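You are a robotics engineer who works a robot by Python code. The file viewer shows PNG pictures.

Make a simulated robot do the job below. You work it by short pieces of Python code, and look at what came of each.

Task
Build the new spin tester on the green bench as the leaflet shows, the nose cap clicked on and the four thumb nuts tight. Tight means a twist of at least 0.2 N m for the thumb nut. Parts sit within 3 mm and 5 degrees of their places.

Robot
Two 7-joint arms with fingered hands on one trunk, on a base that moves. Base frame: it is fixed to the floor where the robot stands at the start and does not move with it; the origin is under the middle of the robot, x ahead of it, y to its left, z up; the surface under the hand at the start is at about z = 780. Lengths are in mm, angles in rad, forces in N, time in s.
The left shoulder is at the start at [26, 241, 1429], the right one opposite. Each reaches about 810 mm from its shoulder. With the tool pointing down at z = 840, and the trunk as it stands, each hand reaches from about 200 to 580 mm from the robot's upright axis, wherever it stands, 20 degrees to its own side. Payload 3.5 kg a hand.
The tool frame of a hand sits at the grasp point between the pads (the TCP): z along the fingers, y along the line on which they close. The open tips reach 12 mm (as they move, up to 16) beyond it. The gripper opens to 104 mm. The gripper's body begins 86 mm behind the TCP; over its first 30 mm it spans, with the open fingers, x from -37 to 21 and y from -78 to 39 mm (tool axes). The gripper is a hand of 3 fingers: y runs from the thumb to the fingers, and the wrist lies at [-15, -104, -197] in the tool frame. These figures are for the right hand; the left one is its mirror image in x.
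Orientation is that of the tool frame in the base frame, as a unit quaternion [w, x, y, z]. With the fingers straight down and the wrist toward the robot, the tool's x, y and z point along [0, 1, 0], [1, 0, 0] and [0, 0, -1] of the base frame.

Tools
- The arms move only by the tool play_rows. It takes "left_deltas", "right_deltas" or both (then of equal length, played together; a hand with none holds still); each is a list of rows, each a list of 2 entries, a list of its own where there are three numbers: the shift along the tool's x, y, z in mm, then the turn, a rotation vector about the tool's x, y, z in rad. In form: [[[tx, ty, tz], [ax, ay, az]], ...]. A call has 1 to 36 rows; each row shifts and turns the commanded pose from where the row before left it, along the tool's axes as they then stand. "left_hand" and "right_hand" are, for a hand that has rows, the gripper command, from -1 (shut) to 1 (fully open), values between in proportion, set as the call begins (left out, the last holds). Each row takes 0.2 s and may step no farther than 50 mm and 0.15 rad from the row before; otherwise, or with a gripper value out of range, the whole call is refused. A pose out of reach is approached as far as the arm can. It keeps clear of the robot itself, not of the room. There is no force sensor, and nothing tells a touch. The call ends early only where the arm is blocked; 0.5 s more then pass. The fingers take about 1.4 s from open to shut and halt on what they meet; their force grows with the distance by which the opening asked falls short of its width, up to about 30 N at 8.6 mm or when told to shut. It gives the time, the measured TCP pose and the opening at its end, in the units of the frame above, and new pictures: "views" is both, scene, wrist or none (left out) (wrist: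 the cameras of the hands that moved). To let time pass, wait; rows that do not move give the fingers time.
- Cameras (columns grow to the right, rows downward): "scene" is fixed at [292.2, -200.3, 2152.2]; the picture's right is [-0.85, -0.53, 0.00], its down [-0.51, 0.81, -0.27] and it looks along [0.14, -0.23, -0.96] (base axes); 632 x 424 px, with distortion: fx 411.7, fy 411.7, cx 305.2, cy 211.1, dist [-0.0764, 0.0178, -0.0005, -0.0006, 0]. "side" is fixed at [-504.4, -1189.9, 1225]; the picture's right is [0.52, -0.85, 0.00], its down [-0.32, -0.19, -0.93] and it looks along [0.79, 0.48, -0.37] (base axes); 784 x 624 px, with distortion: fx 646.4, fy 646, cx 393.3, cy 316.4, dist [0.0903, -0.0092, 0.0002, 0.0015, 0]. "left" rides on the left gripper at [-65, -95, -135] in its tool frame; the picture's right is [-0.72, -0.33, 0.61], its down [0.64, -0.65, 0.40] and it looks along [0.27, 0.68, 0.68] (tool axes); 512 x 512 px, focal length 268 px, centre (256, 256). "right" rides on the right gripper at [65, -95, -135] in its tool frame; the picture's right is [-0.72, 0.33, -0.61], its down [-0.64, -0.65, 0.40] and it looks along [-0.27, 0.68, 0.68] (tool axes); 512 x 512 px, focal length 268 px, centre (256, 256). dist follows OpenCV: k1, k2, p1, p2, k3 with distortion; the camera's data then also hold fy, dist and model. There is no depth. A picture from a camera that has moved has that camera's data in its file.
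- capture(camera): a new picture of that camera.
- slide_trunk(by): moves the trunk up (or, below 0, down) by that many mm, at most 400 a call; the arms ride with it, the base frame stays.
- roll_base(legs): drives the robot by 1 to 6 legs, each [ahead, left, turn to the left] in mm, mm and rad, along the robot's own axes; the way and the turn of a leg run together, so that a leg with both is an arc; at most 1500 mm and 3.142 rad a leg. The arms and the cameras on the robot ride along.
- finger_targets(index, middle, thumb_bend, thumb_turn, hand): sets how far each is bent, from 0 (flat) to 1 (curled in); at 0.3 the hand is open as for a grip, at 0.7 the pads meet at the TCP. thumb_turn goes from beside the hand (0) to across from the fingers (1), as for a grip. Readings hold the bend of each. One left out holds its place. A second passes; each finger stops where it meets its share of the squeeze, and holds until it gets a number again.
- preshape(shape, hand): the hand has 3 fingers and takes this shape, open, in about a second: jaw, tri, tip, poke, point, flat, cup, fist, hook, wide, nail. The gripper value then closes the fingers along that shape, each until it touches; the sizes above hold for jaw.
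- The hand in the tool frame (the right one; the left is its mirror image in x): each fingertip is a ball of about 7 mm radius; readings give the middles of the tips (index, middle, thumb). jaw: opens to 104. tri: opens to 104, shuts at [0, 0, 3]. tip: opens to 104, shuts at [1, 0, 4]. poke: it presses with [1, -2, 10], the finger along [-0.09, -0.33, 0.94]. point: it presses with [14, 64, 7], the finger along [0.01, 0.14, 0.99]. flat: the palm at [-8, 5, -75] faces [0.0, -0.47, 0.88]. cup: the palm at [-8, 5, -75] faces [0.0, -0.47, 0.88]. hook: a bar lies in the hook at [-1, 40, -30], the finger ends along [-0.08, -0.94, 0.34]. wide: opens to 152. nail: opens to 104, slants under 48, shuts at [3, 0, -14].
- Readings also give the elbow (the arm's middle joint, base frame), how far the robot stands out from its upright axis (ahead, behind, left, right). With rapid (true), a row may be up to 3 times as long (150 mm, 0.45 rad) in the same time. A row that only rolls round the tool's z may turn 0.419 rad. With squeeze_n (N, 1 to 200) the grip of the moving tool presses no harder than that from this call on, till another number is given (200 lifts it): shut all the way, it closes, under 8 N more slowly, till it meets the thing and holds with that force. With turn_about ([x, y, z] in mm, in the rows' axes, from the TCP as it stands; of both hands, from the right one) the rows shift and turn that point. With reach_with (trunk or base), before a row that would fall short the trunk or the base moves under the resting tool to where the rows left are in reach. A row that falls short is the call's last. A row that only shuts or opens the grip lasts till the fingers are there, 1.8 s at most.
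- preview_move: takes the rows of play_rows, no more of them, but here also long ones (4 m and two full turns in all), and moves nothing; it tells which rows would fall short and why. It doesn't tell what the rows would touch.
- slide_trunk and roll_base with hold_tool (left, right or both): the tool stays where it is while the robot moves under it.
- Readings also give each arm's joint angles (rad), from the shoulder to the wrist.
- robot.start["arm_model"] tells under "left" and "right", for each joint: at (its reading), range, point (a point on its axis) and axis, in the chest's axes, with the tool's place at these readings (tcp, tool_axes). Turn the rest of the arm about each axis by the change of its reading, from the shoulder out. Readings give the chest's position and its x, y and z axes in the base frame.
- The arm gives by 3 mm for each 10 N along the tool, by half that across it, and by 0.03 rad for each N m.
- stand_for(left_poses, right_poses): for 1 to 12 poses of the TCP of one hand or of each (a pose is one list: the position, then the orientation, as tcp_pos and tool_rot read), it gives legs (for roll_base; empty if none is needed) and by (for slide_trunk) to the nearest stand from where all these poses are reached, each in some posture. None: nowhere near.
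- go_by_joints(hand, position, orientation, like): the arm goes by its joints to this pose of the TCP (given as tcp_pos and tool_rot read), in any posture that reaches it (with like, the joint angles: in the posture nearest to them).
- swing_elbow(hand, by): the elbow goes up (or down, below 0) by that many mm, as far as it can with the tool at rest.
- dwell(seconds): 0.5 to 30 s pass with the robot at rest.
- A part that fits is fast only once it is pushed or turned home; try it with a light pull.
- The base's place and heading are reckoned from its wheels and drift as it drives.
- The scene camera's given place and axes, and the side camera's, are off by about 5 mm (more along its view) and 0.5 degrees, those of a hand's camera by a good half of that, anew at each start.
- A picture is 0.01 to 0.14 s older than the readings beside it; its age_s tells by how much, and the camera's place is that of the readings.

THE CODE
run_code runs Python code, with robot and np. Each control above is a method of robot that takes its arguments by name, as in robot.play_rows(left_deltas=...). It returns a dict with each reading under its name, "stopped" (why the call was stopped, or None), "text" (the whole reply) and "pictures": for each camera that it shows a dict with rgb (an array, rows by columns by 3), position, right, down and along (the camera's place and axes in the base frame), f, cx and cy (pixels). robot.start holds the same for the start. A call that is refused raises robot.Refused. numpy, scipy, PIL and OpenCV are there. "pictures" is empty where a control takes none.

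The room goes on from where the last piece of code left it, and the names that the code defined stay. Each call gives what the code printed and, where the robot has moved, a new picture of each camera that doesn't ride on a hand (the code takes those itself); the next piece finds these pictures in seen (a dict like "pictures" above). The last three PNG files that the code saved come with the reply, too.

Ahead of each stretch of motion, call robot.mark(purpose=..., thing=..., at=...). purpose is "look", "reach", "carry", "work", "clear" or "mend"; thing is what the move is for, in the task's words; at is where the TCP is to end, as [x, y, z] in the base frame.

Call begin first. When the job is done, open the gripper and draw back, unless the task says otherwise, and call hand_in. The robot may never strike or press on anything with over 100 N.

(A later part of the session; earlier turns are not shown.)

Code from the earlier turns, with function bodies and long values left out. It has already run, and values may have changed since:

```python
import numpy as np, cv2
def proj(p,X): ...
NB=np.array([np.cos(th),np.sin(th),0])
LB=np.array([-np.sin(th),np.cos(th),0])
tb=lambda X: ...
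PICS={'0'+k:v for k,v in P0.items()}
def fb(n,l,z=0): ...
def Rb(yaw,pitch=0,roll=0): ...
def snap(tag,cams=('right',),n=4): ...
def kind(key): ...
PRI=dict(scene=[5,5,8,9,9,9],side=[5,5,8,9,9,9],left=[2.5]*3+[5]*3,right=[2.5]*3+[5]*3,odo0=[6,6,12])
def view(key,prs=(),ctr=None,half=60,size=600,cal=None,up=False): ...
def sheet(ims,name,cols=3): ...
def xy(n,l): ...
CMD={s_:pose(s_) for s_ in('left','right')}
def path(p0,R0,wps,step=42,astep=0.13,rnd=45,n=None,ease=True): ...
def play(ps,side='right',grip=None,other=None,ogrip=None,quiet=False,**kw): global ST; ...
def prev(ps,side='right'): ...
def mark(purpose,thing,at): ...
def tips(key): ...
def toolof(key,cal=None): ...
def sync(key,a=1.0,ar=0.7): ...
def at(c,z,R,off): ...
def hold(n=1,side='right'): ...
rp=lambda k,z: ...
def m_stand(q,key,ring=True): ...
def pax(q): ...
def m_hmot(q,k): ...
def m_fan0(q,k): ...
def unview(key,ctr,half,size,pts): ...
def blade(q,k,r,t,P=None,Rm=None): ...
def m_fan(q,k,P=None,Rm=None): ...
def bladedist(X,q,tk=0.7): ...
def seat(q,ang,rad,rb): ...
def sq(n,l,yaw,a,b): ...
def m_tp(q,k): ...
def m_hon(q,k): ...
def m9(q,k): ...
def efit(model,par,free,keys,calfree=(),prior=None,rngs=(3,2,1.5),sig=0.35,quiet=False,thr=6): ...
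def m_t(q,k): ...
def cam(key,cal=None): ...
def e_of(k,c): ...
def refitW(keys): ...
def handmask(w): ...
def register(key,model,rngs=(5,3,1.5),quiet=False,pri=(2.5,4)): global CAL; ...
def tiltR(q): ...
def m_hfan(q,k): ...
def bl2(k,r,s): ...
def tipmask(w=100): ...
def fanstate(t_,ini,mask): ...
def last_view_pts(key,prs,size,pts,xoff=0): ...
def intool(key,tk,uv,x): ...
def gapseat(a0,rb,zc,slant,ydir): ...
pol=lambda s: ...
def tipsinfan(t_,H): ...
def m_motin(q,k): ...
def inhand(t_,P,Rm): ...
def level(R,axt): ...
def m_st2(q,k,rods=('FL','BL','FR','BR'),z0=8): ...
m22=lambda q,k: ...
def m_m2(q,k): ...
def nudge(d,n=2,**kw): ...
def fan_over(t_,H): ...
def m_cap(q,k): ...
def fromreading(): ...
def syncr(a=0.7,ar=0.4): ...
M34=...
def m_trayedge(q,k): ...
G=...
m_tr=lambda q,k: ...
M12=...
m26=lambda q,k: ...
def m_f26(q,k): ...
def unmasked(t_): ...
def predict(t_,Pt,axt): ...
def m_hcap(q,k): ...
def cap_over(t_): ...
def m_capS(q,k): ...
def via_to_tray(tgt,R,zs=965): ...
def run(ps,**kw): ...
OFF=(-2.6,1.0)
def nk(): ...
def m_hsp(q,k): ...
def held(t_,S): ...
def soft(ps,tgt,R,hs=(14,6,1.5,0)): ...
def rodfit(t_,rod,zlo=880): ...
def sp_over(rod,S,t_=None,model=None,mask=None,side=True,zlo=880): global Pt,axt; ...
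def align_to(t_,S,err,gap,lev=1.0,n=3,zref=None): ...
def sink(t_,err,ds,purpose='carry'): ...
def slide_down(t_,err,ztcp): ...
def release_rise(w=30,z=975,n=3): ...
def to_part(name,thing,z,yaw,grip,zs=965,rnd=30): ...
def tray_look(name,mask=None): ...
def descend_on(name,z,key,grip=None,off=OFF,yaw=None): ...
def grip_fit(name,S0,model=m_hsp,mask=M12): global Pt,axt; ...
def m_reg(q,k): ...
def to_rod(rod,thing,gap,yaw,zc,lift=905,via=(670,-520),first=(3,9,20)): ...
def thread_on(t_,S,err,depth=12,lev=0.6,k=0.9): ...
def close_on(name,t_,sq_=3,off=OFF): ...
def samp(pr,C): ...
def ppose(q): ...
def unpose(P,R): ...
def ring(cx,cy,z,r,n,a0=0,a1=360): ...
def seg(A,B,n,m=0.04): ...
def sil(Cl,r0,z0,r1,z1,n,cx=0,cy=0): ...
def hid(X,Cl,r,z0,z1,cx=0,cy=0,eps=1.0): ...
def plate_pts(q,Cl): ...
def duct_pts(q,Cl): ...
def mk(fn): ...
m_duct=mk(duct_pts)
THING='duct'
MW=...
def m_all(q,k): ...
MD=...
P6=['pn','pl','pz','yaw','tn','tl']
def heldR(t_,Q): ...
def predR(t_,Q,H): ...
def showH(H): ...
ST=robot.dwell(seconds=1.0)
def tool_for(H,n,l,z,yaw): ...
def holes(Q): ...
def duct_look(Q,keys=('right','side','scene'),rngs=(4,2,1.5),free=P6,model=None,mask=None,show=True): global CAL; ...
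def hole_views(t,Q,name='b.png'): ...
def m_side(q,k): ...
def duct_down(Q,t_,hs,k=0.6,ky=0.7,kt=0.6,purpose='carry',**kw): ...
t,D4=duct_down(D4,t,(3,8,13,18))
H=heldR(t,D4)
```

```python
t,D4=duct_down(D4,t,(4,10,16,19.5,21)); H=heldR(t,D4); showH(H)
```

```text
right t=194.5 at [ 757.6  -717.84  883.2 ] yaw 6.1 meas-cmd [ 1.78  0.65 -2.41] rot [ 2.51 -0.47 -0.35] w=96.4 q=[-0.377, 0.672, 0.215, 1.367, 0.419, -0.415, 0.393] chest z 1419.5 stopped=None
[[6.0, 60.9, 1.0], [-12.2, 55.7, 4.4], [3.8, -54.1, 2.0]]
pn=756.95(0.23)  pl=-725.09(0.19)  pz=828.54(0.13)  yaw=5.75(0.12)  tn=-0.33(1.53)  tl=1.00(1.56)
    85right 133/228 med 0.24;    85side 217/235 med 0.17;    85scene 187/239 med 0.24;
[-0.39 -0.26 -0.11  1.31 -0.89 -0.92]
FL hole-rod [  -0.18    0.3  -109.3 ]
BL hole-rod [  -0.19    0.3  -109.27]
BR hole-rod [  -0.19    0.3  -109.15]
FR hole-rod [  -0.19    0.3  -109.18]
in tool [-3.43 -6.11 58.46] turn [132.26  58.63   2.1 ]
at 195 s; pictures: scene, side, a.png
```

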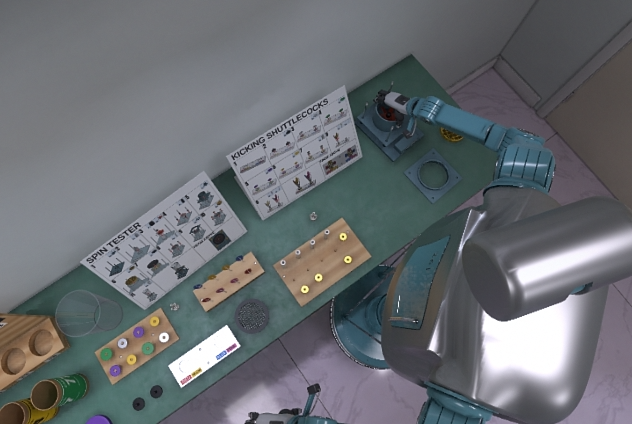

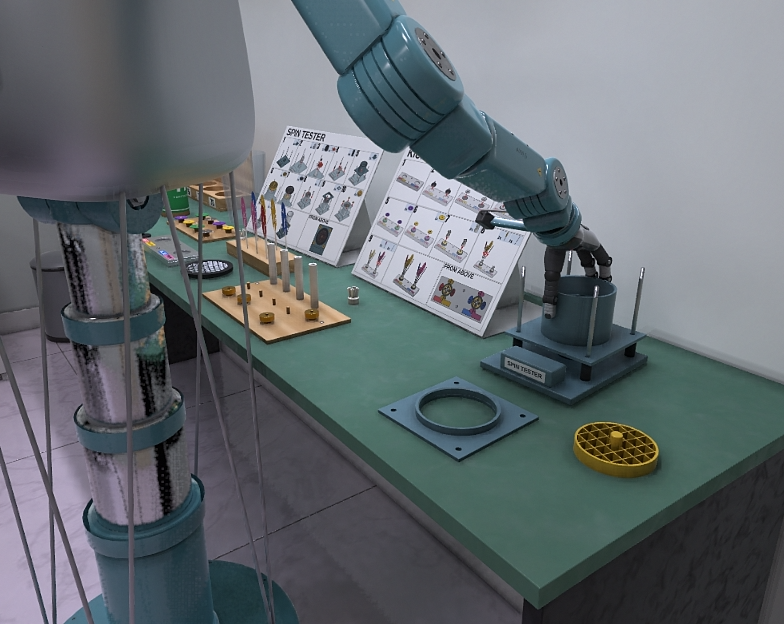

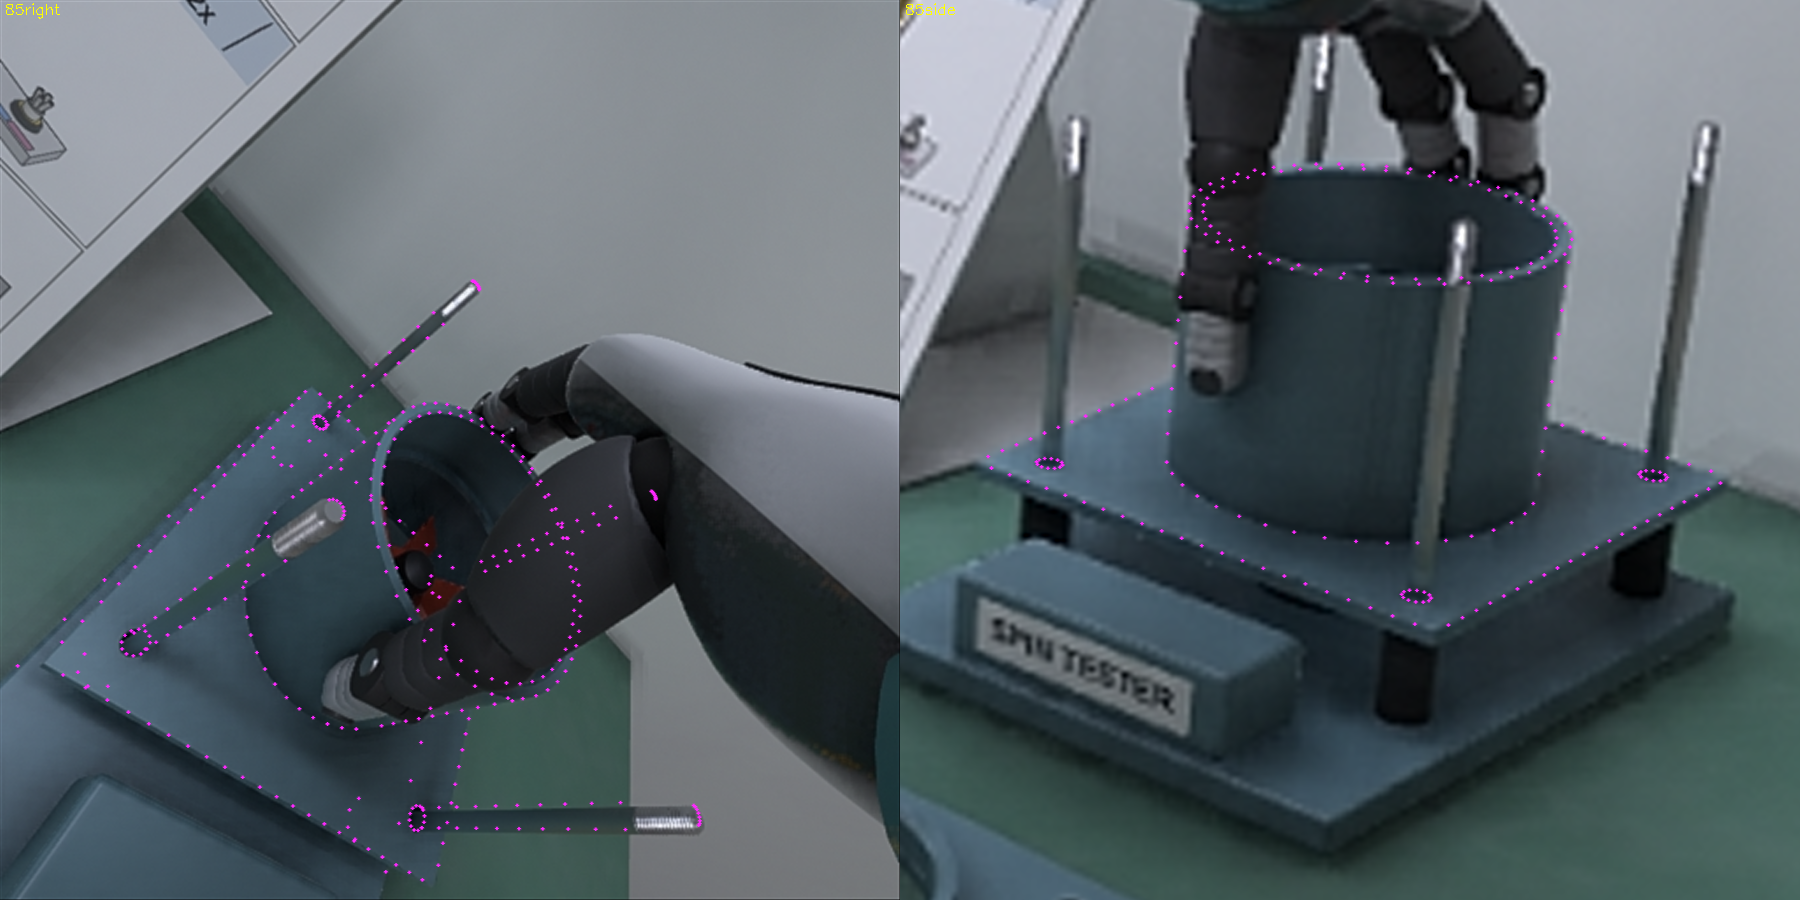

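```python
gw=lambda w: float(np.clip(2*w/152-1,-1,1))
sync(t+'right',0.7,0.7); p0,R0=CMD['right']; mark('clear',THING,np.r_[p0[:2],975])
play(hold(1),grip=gw(126)); print(ST['right_fingertips'])
t=nk(); snap(t,('right','side','scene'),3); PICS[t+'right']['mask']=MD|MW
D5,_=efit(m_duct,D4,P6,[t+'side',t+'scene'],rngs=(2,1.5,1)); holes(D5)
Rh=Rb(-20); th_=at(xy(G['hn'],G['hl']),830,Rh,OFF)
psA=path(p0,R0,[(np.r_[p0[:2],945],R0)],step=40,ease=False)
psB=soft(path(*psA[-1],[(np.r_[p0[:2],985],Rb(4)),(fb(660,-845,985),Rb(-12)),(th_+[0,0,70],Rh),(th_+[0,0,14],Rh)],step=44,rnd=35),th_,Rh,(6,1.5,0))
print(len(psA),len(psB),prev(psA+psB))
for p,R in psA+psB: print(tb(p).round(),end=' ')
```

```text
right t=196.3 at [ 757.38 -717.83  881.8 ] yaw 6.1 meas-cmd [ 2.41  0.58 -4.78] rot [ 2.55 -1.29  0.51] w=126.5 q=[-0.377, 0.668, 0.213, 1.363, 0.415, -0.412, 0.391] chest z 1419.5 stopped=None
[[6.5, 69.8, -4.2], [-11.0, 70.5, -3.5], [0.0, -70.4, -4.4]]
pn=757.00(0.25)  pl=-725.13(0.21)  pz=828.48(0.14)  yaw=5.51(0.19)  tn=-1.26(1.90)  tl=2.14(1.96)
    86side 220/235 med 0.18;    86scene 177/239 med 0.21;
FL hole-rod [   0.09    0.53 -109.48]
BL hole-rod [   0.14    0.02 -109.36]
BR hole-rod [  -0.37   -0.02 -109.09]
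FR hole-rod [  -0.42    0.49 -109.21]
2 14 every row is in reach
right fingertips at the last pose, as now bent (base frame): [[255.0, -1118.0, 828.0], [243.0, -1131.0, 827.0], [148.0, -1028.0, 828.0]]
[ 755. -718.  916.] [ 755. -718.  945.] [ 755. -718.  961.] [ 745. -732.  983.] [ 722. -763.  985.] [ 698. -794.  985.] [ 674. -826.  984.] [ 651. -854.  972.] [ 631. -877.  946.] [ 611. -899.  920.] [ 598. -914.  887.] [ 596. -915.  858.] [ 596. -915.  844.] [ 596. -915.  836.] [ 596. -915.  832.] [ 596. -915.  830.]
at 196 s; pictures: scene, side
```

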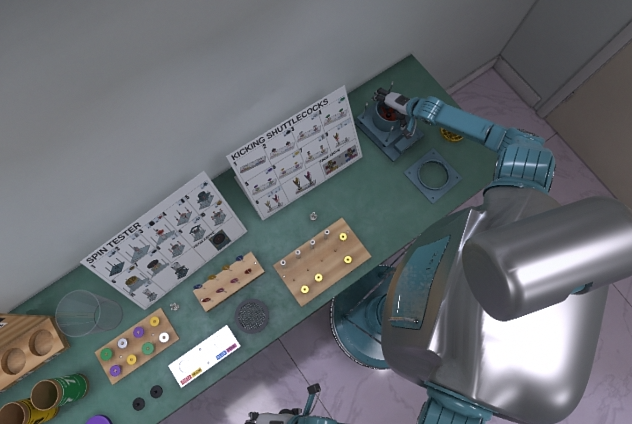

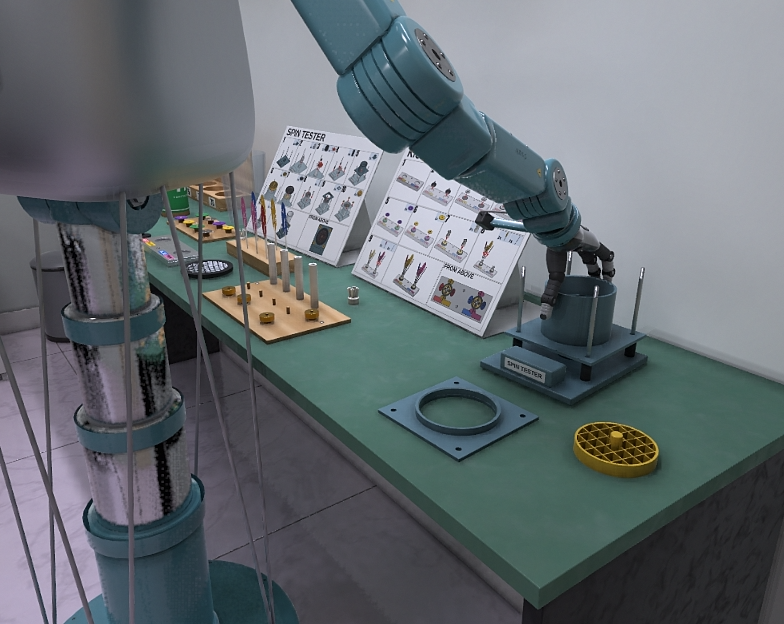

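```python
psA=path(p0,R0,[(np.r_[p0[:2],955],Rb(5))],step=40,n=3)
run(psA)
t=nk(); snap(t,('right',),3); PICS[t+'right']['mask']=MD|MW; T87=t
THING='honeycomb'; syncr(0.6,0.4)
psB=soft(path(*CMD['right'],[(np.r_[p0[:2],985]+fb(-8,-10),Rb(4)),(fb(660,-845,985),Rb(-12)),(th_+[0,0,70],Rh),(th_+[0,0,14],Rh)],step=44,rnd=35),th_,Rh,(6,1.5,0))
mark('reach',THING,th_); run(psB,grip=gw(34)); print(ST['right_fingertips'])
t=nk(); snap(t,('right','side'),3); PICS[t+'right']['mask']=M34
sheet([view(T87+'right',m_duct(D5,T87+'right'),ctr=(220,330),half=130,size=900),view(t+'right',m_hon(G,t+'right'),ctr=(256,300),half=130,size=900)],'a.png')
```

```text
right t=197.6 at [ 757.4 -717.6  952.5] yaw 5.1 meas-cmd [ 2.42  0.8  -2.5 ] rot [2.75 0.68 2.33] w=126.4 q=[-0.504, 0.871, 0.297, 1.58, 0.681, -0.679, 0.442] chest z 1419.5 stopped=None
right t=200.4 at [ 597.81 -915.52  823.5 ] yaw -19.8 meas-cmd [ 1.54 -0.31 -6.5 ] rot [4.21 1.51 4.21] w=33.8 q=[-0.71, 0.661, 0.332, 1.038, 0.991, -0.136, 0.232] chest z 1419.2 stopped=None
[[6.4, 24.5, 4.0], [-11.4, 24.4, 4.4], [0.2, -24.5, 3.0]]
at 200 s; pictures: scene, side, a.png
```

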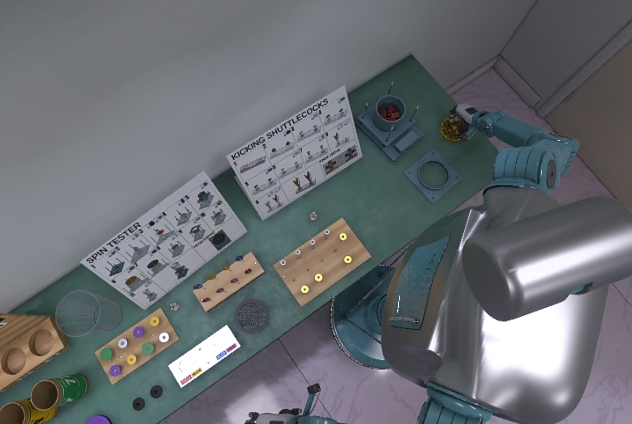

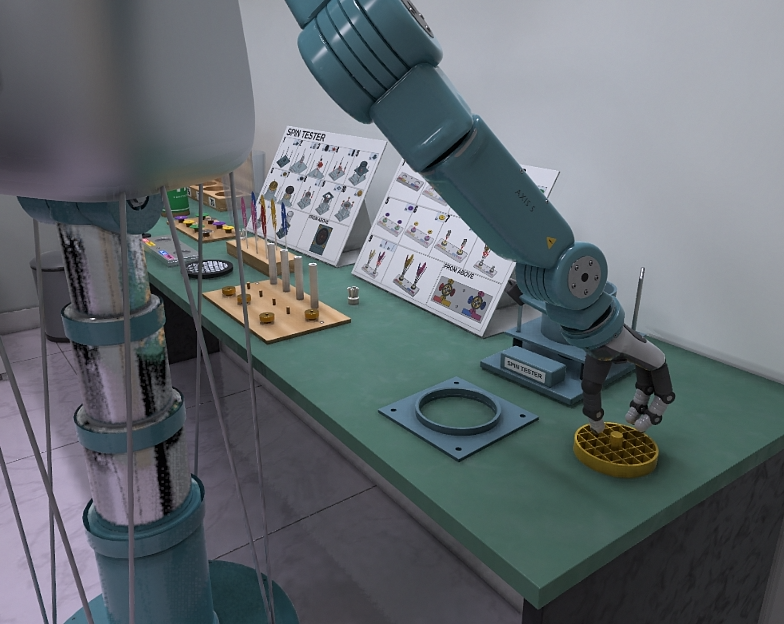

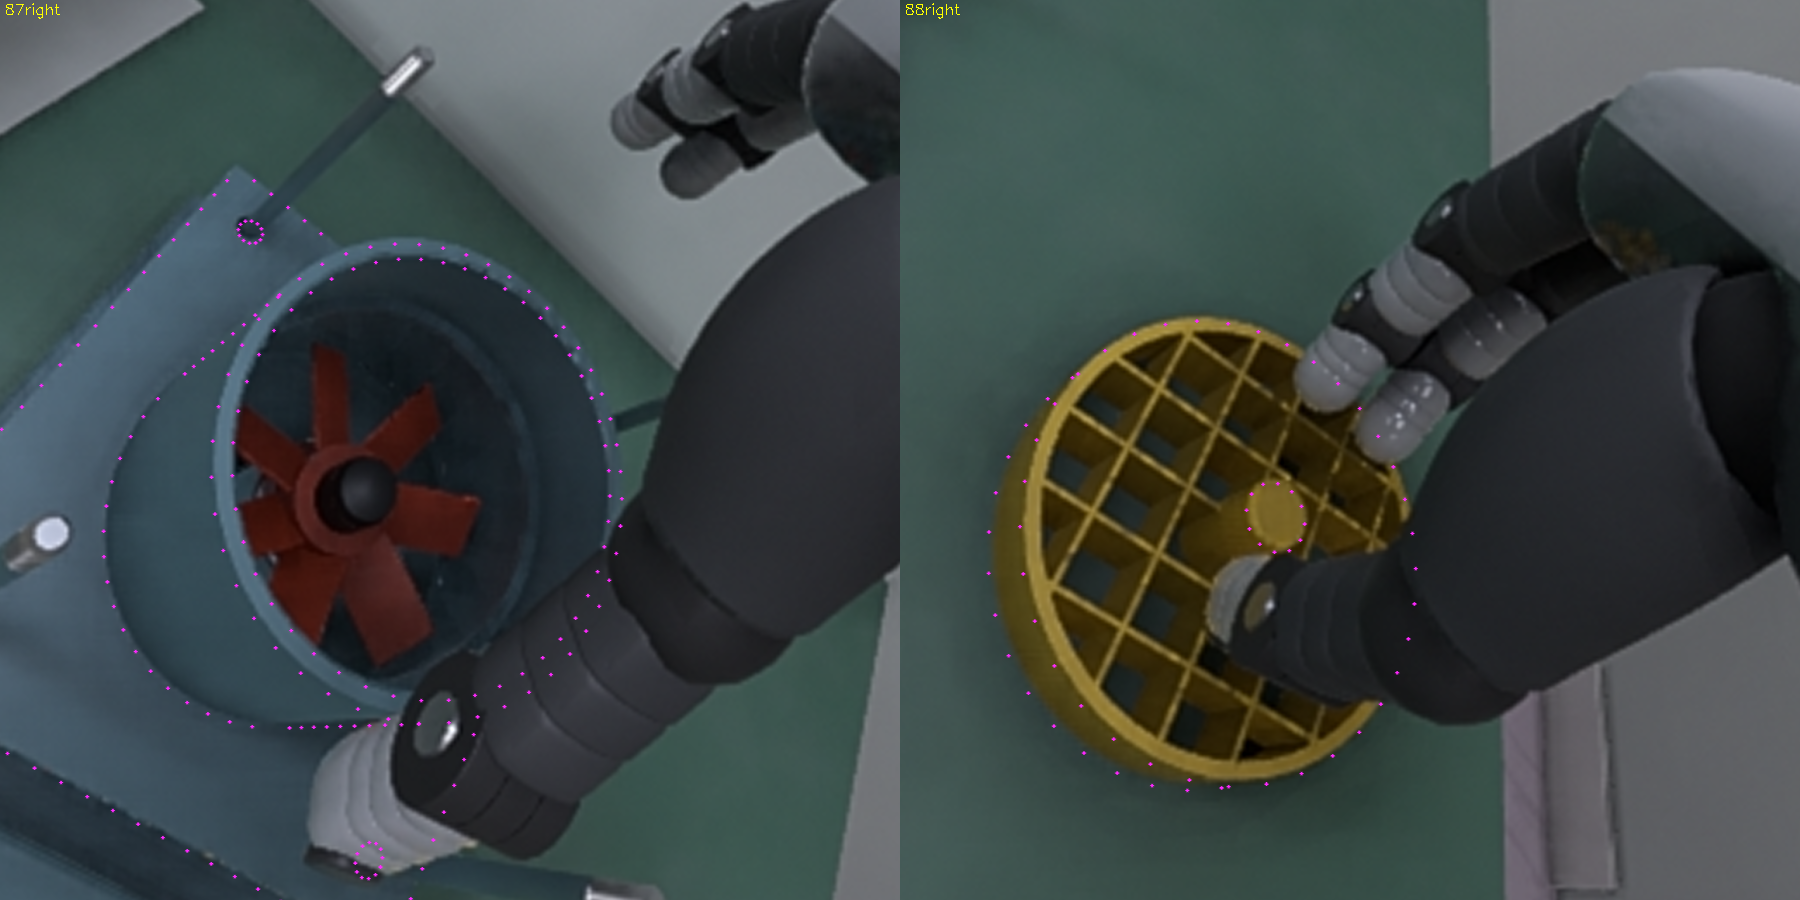

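```python
def hon_pts(q,Cl):
    a=np.degrees(np.arctan2(Cl[1],Cl[0])); da=np.degrees(np.arccos(min(1,q['ro']/np.linalg.norm(Cl[:2]))))-10
    B=[ring(0,0,q['H'],q['ro'],48),ring(0,0,q['H'],q['ri'],40),ring(0,0,0,q['ro'],20,a-da,a+da),ring(0,0,q['H']+q['kh'],q['kr'],14)]
    return [],B,None
m_hc=mk(hon_pts)
HC=dict(pn=G['hn'],pl=G['hl'],pz=784.0,yaw=0,tn=0,tl=0,ro=46.15,ri=43,H=16,kh=11,kr=6.84)
PRI['e_'+t+'right']=[1.5]*3+[2.5]*3
HC,CAL=efit(m_hc,HC,['pn','pl','ro','ri','H','kh','kr'],[t+'right','67side','86scene','79side'],calfree=['e_'+t+'right'],rngs=(4,2,1.5,1))
print(CAL['e_'+t+'right'],tb(toolof(t+'right')[0])); H=heldR(t,HC); print(H[0])
sheet([view(t+'right',m_hc(HC,t+'right'),ctr=ppose(HC)[0]+[0,0,16],half=80,size=900),view('67side',m_hc(HC,'67side'),ctr=ppose(HC)[0]+[0,0,10],half=50,size=900)],'a.png')
```

```text
pn=596.51(0.20)  pl=-917.84(0.14)  ro=46.14(0.08)  ri=43.19(0.08)  H=15.79(0.15)  kh=11.18(0.18)  kr=6.79(0.12)
    88right 89/122 med 0.15;    67side 122/122 med 0.09;    86scene 64/122 med 0.37;    79side 122/122 med 0.10;
[-0.27  0.35 -1.16  0.66  1.02 -0.2 ] [ 597.11 -915.48  827.95]
[-2.45  0.35 43.95]
at 200 s; pictures: a.png
```

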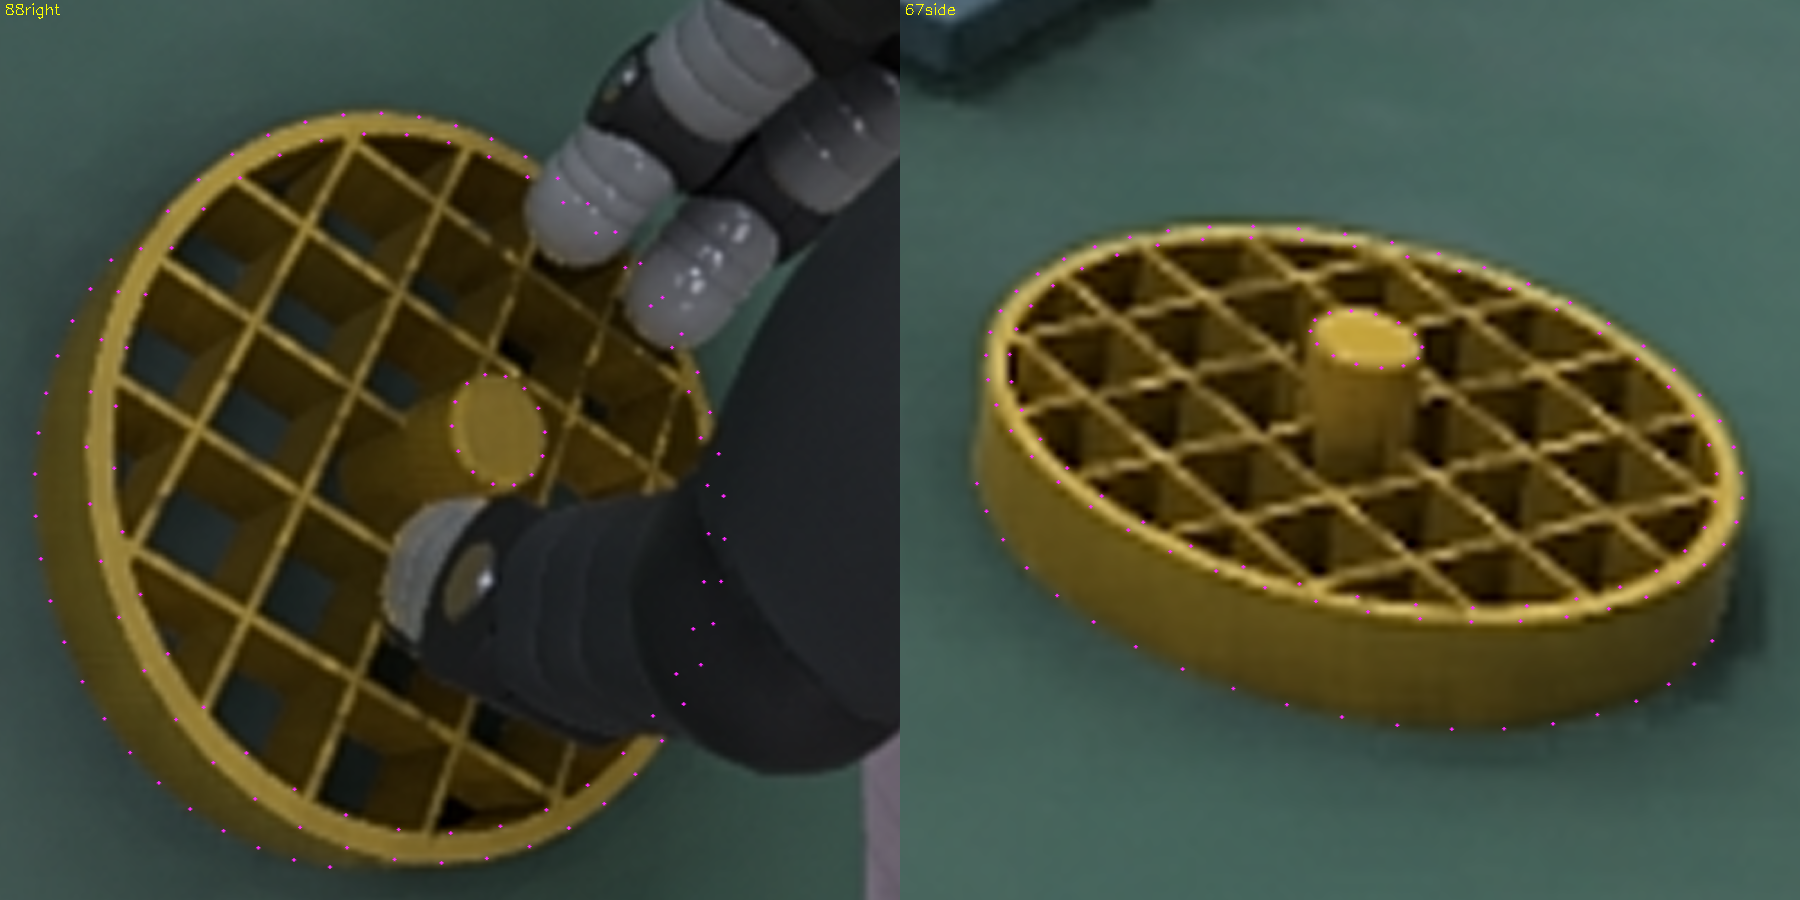

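```python
def topview(key,c,z,half=55,s=8):
    g=np.arange(-half,half,1/s); L,N=np.meshgrid(-g,-g)
    X=(c[0]+N.ravel())[:,None]*NB+(c[1]+L.ravel())[:,None]*LB+[0,0,z]
    p=cam(key); uv=proj(p,X).astype(np.float32)
    return cv2.remap(p['rgb'],uv[:,0].reshape(N.shape),uv[:,1].reshape(N.shape),cv2.INTER_CUBIC)
a=topview(t+'right',(HC['pn'],HC['pl']),799.8); b=topview('67side',(HC['pn'],HC['pl']),799.8)
sheet([a,b],'a.png')
def gridyaw(im,r=40,s=8):
    g=im.astype(float).sum(2); n=len(g); y,x=np.mgrid[:n,:n]-n/2; m=(x*x+y*y<(r*s)**2); best=[]
    for d in np.arange(0,180,0.5):
        u=(-x*np.cos(np.radians(d))+y*np.sin(np.radians(d)))[m]; k=((u+n)/3).astype(int)
        pr=np.bincount(k,g[m])/np.maximum(1,np.bincount(k)); w=np.bincount(k); ok=w>200; best.append(np.std(np.diff(pr[ok])))
    best=np.array(best); return np.argmax(best[:180]+best[180:])*0.5,np.argmax(best)*0.5
print(gridyaw(b),gridyaw(a))
```

```text
(np.float64(74.5), np.float64(74.5)) (np.float64(74.5), np.float64(74.5))
at 200 s; pictures: a.png
```

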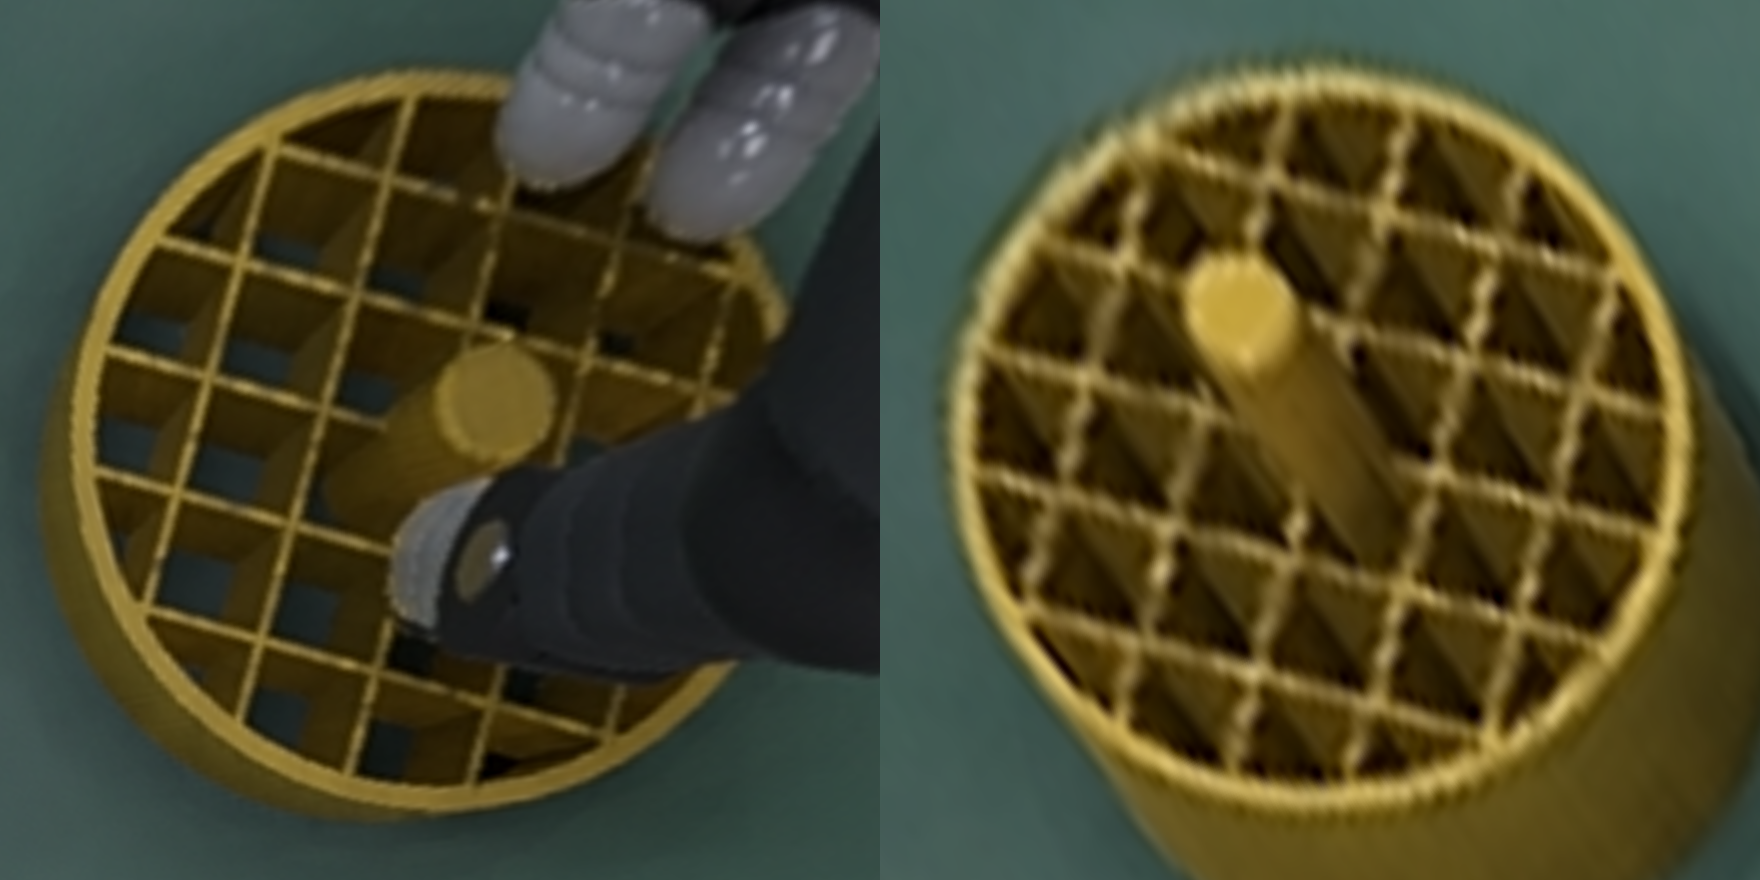

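```python
HC['yaw']=-15.5
sync(t+'right',1,0.8); p0,R0=CMD['right']
tgt=at(xy(HC['pn'],HC['pl']),811.3,Rh,(-2.5,0.7)); h=p0[2]-tgt[2]
mark('reach',THING,tgt); play([(tgt+[0,0,h*f],Rh) for f in(0.65,0.3,0.08,0)],grip=gw(27)); print(ST['right_fingertips'])
def hon_look(Q,free,mask,rngs=(3,2,1.5),pri=(1.5,2.5),side=True,extra=None):
    global CAL
    t=nk(); snap(t,('right','side'),3); PICS[t+'right']['mask']=mask
    PRI['e_'+t+'right']=[pri[0]]*3+[pri[1]]*3
    m=m_hc if extra is None else (lambda q,k:m_hc(q,k)+(extra(k) if kind(k)=='right' else []))
    Q,CAL=efit(m,Q,free,[t+'right']+([t+'side'] if side else []),calfree=['e_'+t+'right'],rngs=rngs)
    print(CAL['e_'+t+'right'],tb(toolof(t+'right')[0])); H=heldR(t,Q); print('in tool',H[0],H[1][:,2]*1000); c=ppose(Q)[0]
    sheet([view(t+'right',m(Q,t+'right'),ctr=c+[0,0,16],half=90,size=900),view(t+'side',m(Q,t+'side'),ctr=c+[0,0,20],half=50,size=900)],'a.png')
    return t,Q,H
t,HC2,H=hon_look(HC,[],M34|M12)
```

```text
right t=201.6 at [ 596.74 -914.77  808.5 ] yaw -20.3 meas-cmd [ 0.03  0.48 -2.8 ] rot [ 0.07 -2.83 -4.73] w=24.2 q=[-0.654, 0.707, 0.183, 0.935, 1.08, -0.04, 0.236] chest z 1419.2 stopped=None
[[5.9, 19.9, 4.3], [-10.0, 21.6, 4.2], [0.0, -19.8, 2.9]]

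    89right 76/122 med 0.13;    89side 120/122 med 0.13;
[0.44 0.68 1.31 0.74 0.48 0.13] [ 596.33 -915.13  811.8 ]
in tool [-2.59  1.03 27.79] [   3.63    2.74 -999.99]
at 202 s; pictures: scene, side, a.png
```

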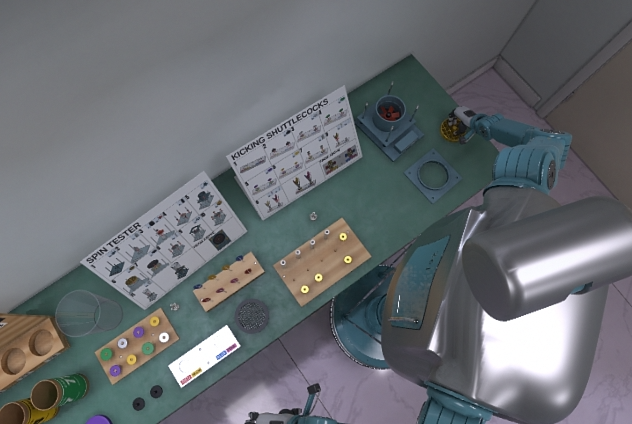

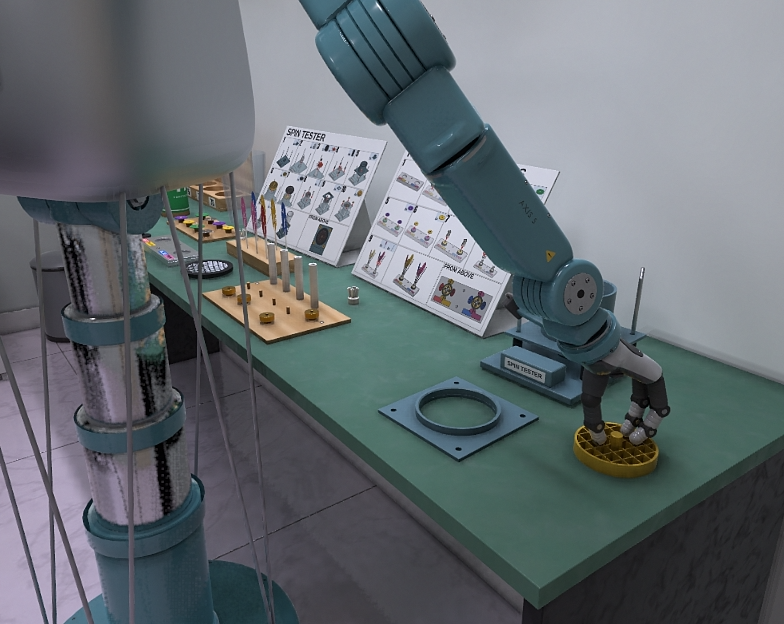

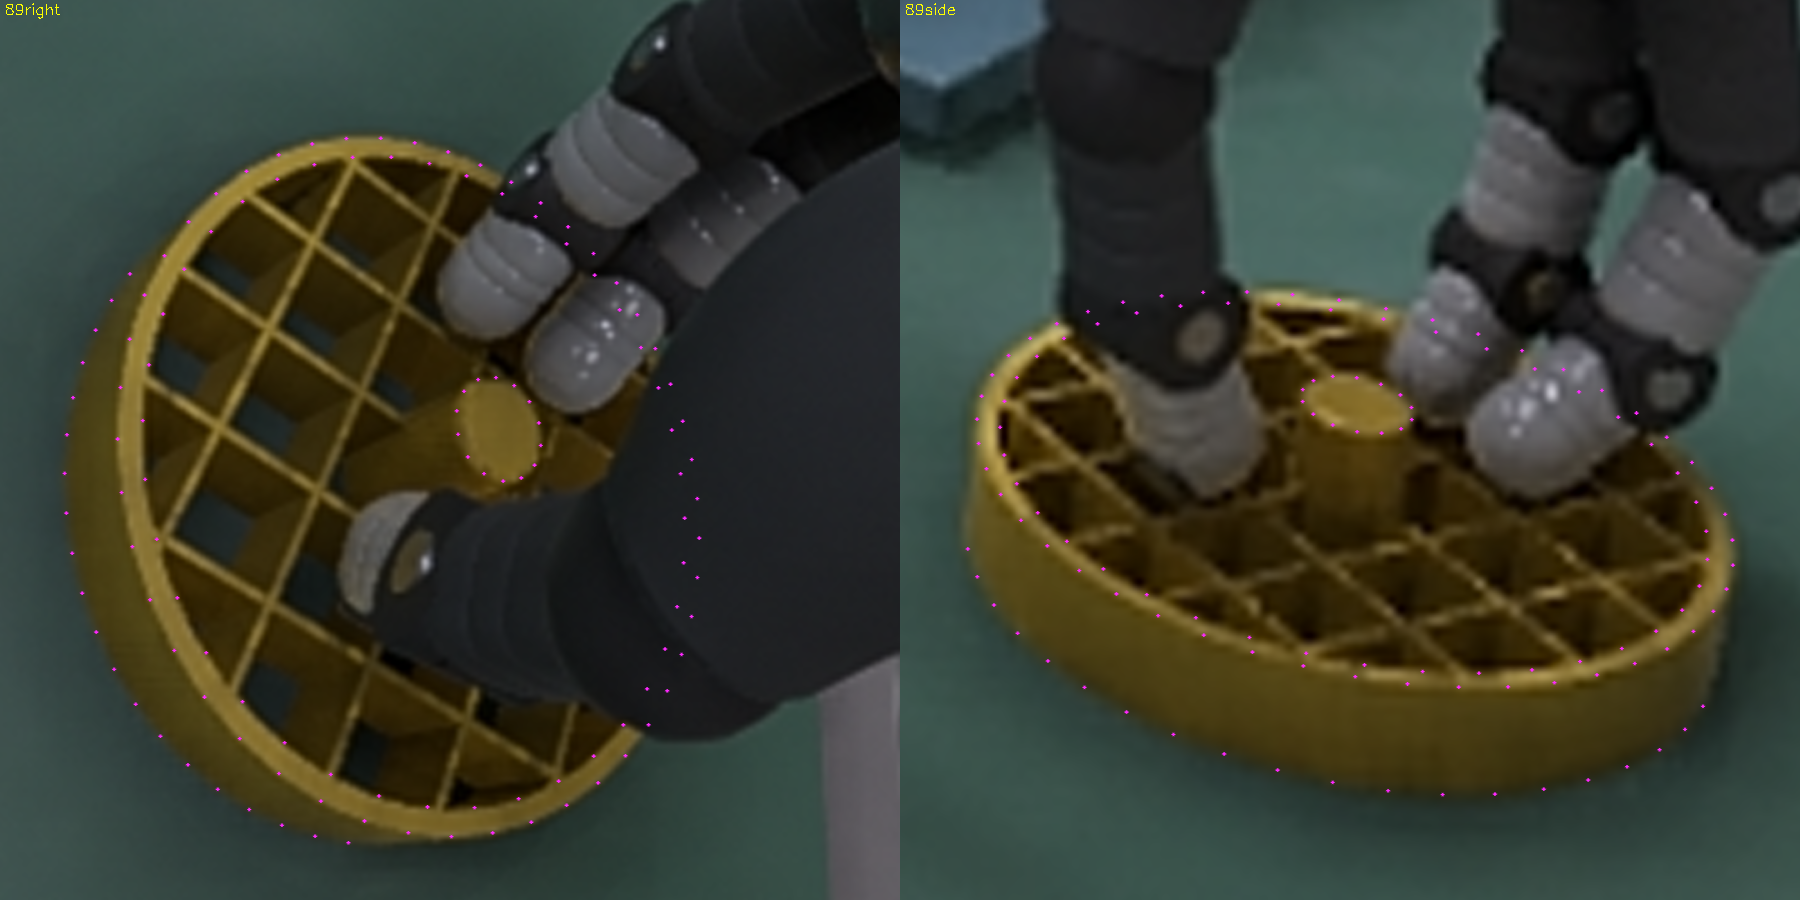

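```python
sync(t+'right',1,0.8); p0,R0=CMD['right']
play([(p0-[0,0,1.2],R0)]*5,grip=-1,squeeze_n=4); print(ST['right_fingertips'])
```

```text
right t=202.7 at [ 597.19 -914.8   808.  ] yaw -20.3 meas-cmd [ 0.86  0.32 -2.6 ] rot [-1.91  0.23 -4.37] w=12.6 q=[-0.649, 0.71, 0.171, 0.929, 1.086, -0.037, 0.239] chest z 1419.3 stopped=None
[[6.4, 12.4, 5.2], [-11.3, 14.3, 4.4], [-0.1, -14.3, 2.6]]
at 203 s; pictures: scene, side
```

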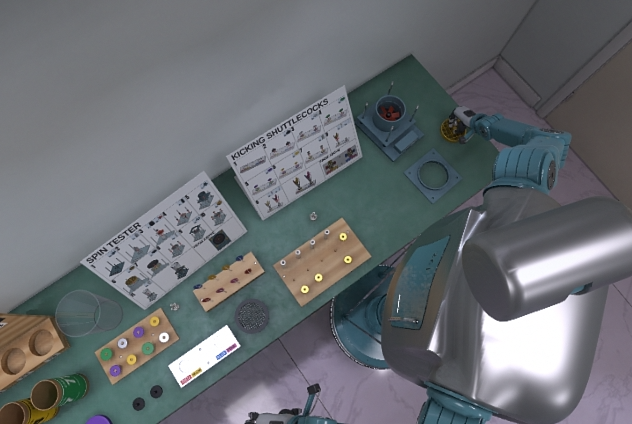

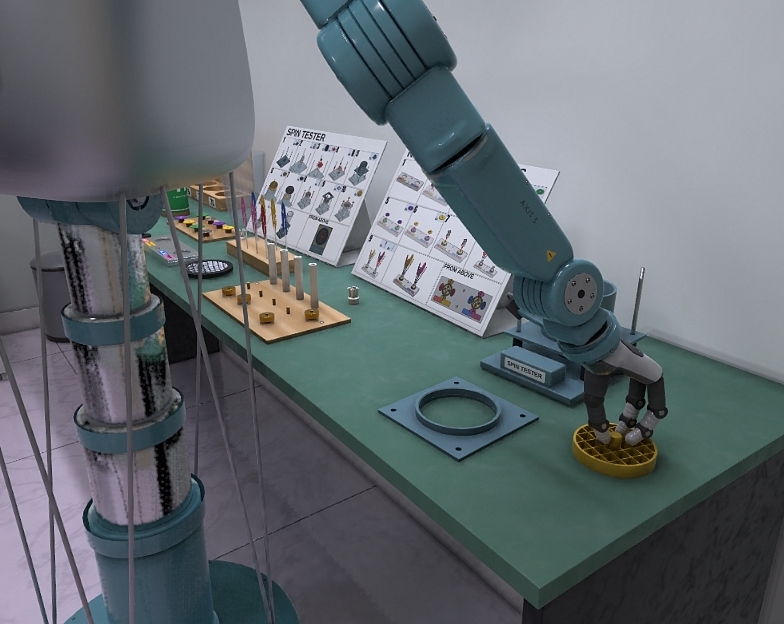

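```python
P5=['pn','pl','pz','tn','tl']
t,HC2,H=hon_look(HC,P5,M12)
```

```text
pn=594.71(0.93)  pl=-917.54(0.59)  pz=784.00(0.66)  tn=-1.54(3.39)  tl=1.18(3.56)
    90right 80/122 med 0.12;    90side 118/122 med 0.12;
[ 0.34  0.84  1.31  0.67 -0.05  0.34] [ 596.62 -915.17  811.36]
in tool [-2.95 -1.06 27.35] [   3.13    1.04 -999.99]
at 203 s; pictures: a.png
```

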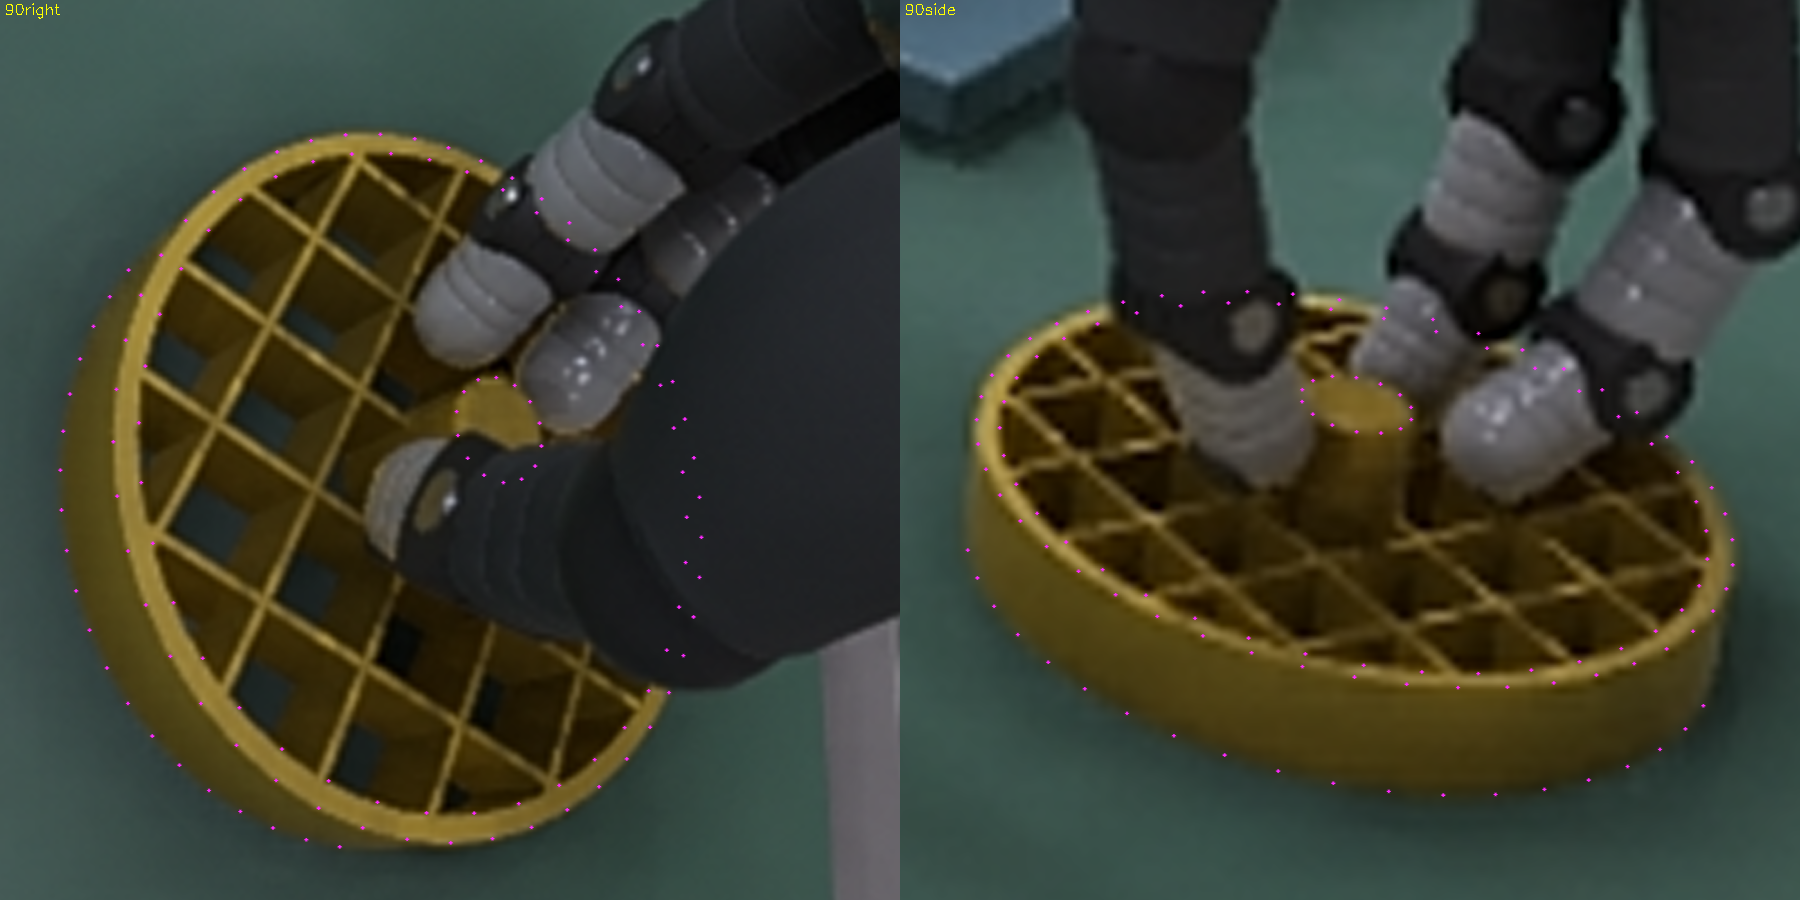

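```python
p0,R0=CMD['right']
play([(p0+[0,0,1.6],R0)]*4); print(ST['right_fingertips'])
t,HC2,H=hon_look(HC2,P5,M12)
```

```text
right t=203.8 at [ 597.64 -914.07  808.3 ] yaw -20.3 meas-cmd [ 1.31  1.05 -3.9 ] rot [-0.53  1.68 -4.37] w=14.3 q=[-0.651, 0.709, 0.176, 0.932, 1.084, -0.038, 0.237] chest z 1419.3 stopped=None
[[6.6, 10.3, 3.0], [-11.3, 14.3, 4.4], [-0.2, -13.1, 1.5]]
pn=595.00(0.94)  pl=-917.83(0.60)  pz=783.55(0.67)  tn=1.04(3.48)  tl=1.98(3.67)
    91right 78/122 med 0.12;    91side 118/122 med 0.13;
[-1.05  1.56  0.17  1.47  0.8   0.4 ] [ 594.99 -913.69  810.68]
in tool [-3.98  1.39 27.12] [   5.51    1.62 -999.98]
at 204 s; pictures: scene, side, a.png
```

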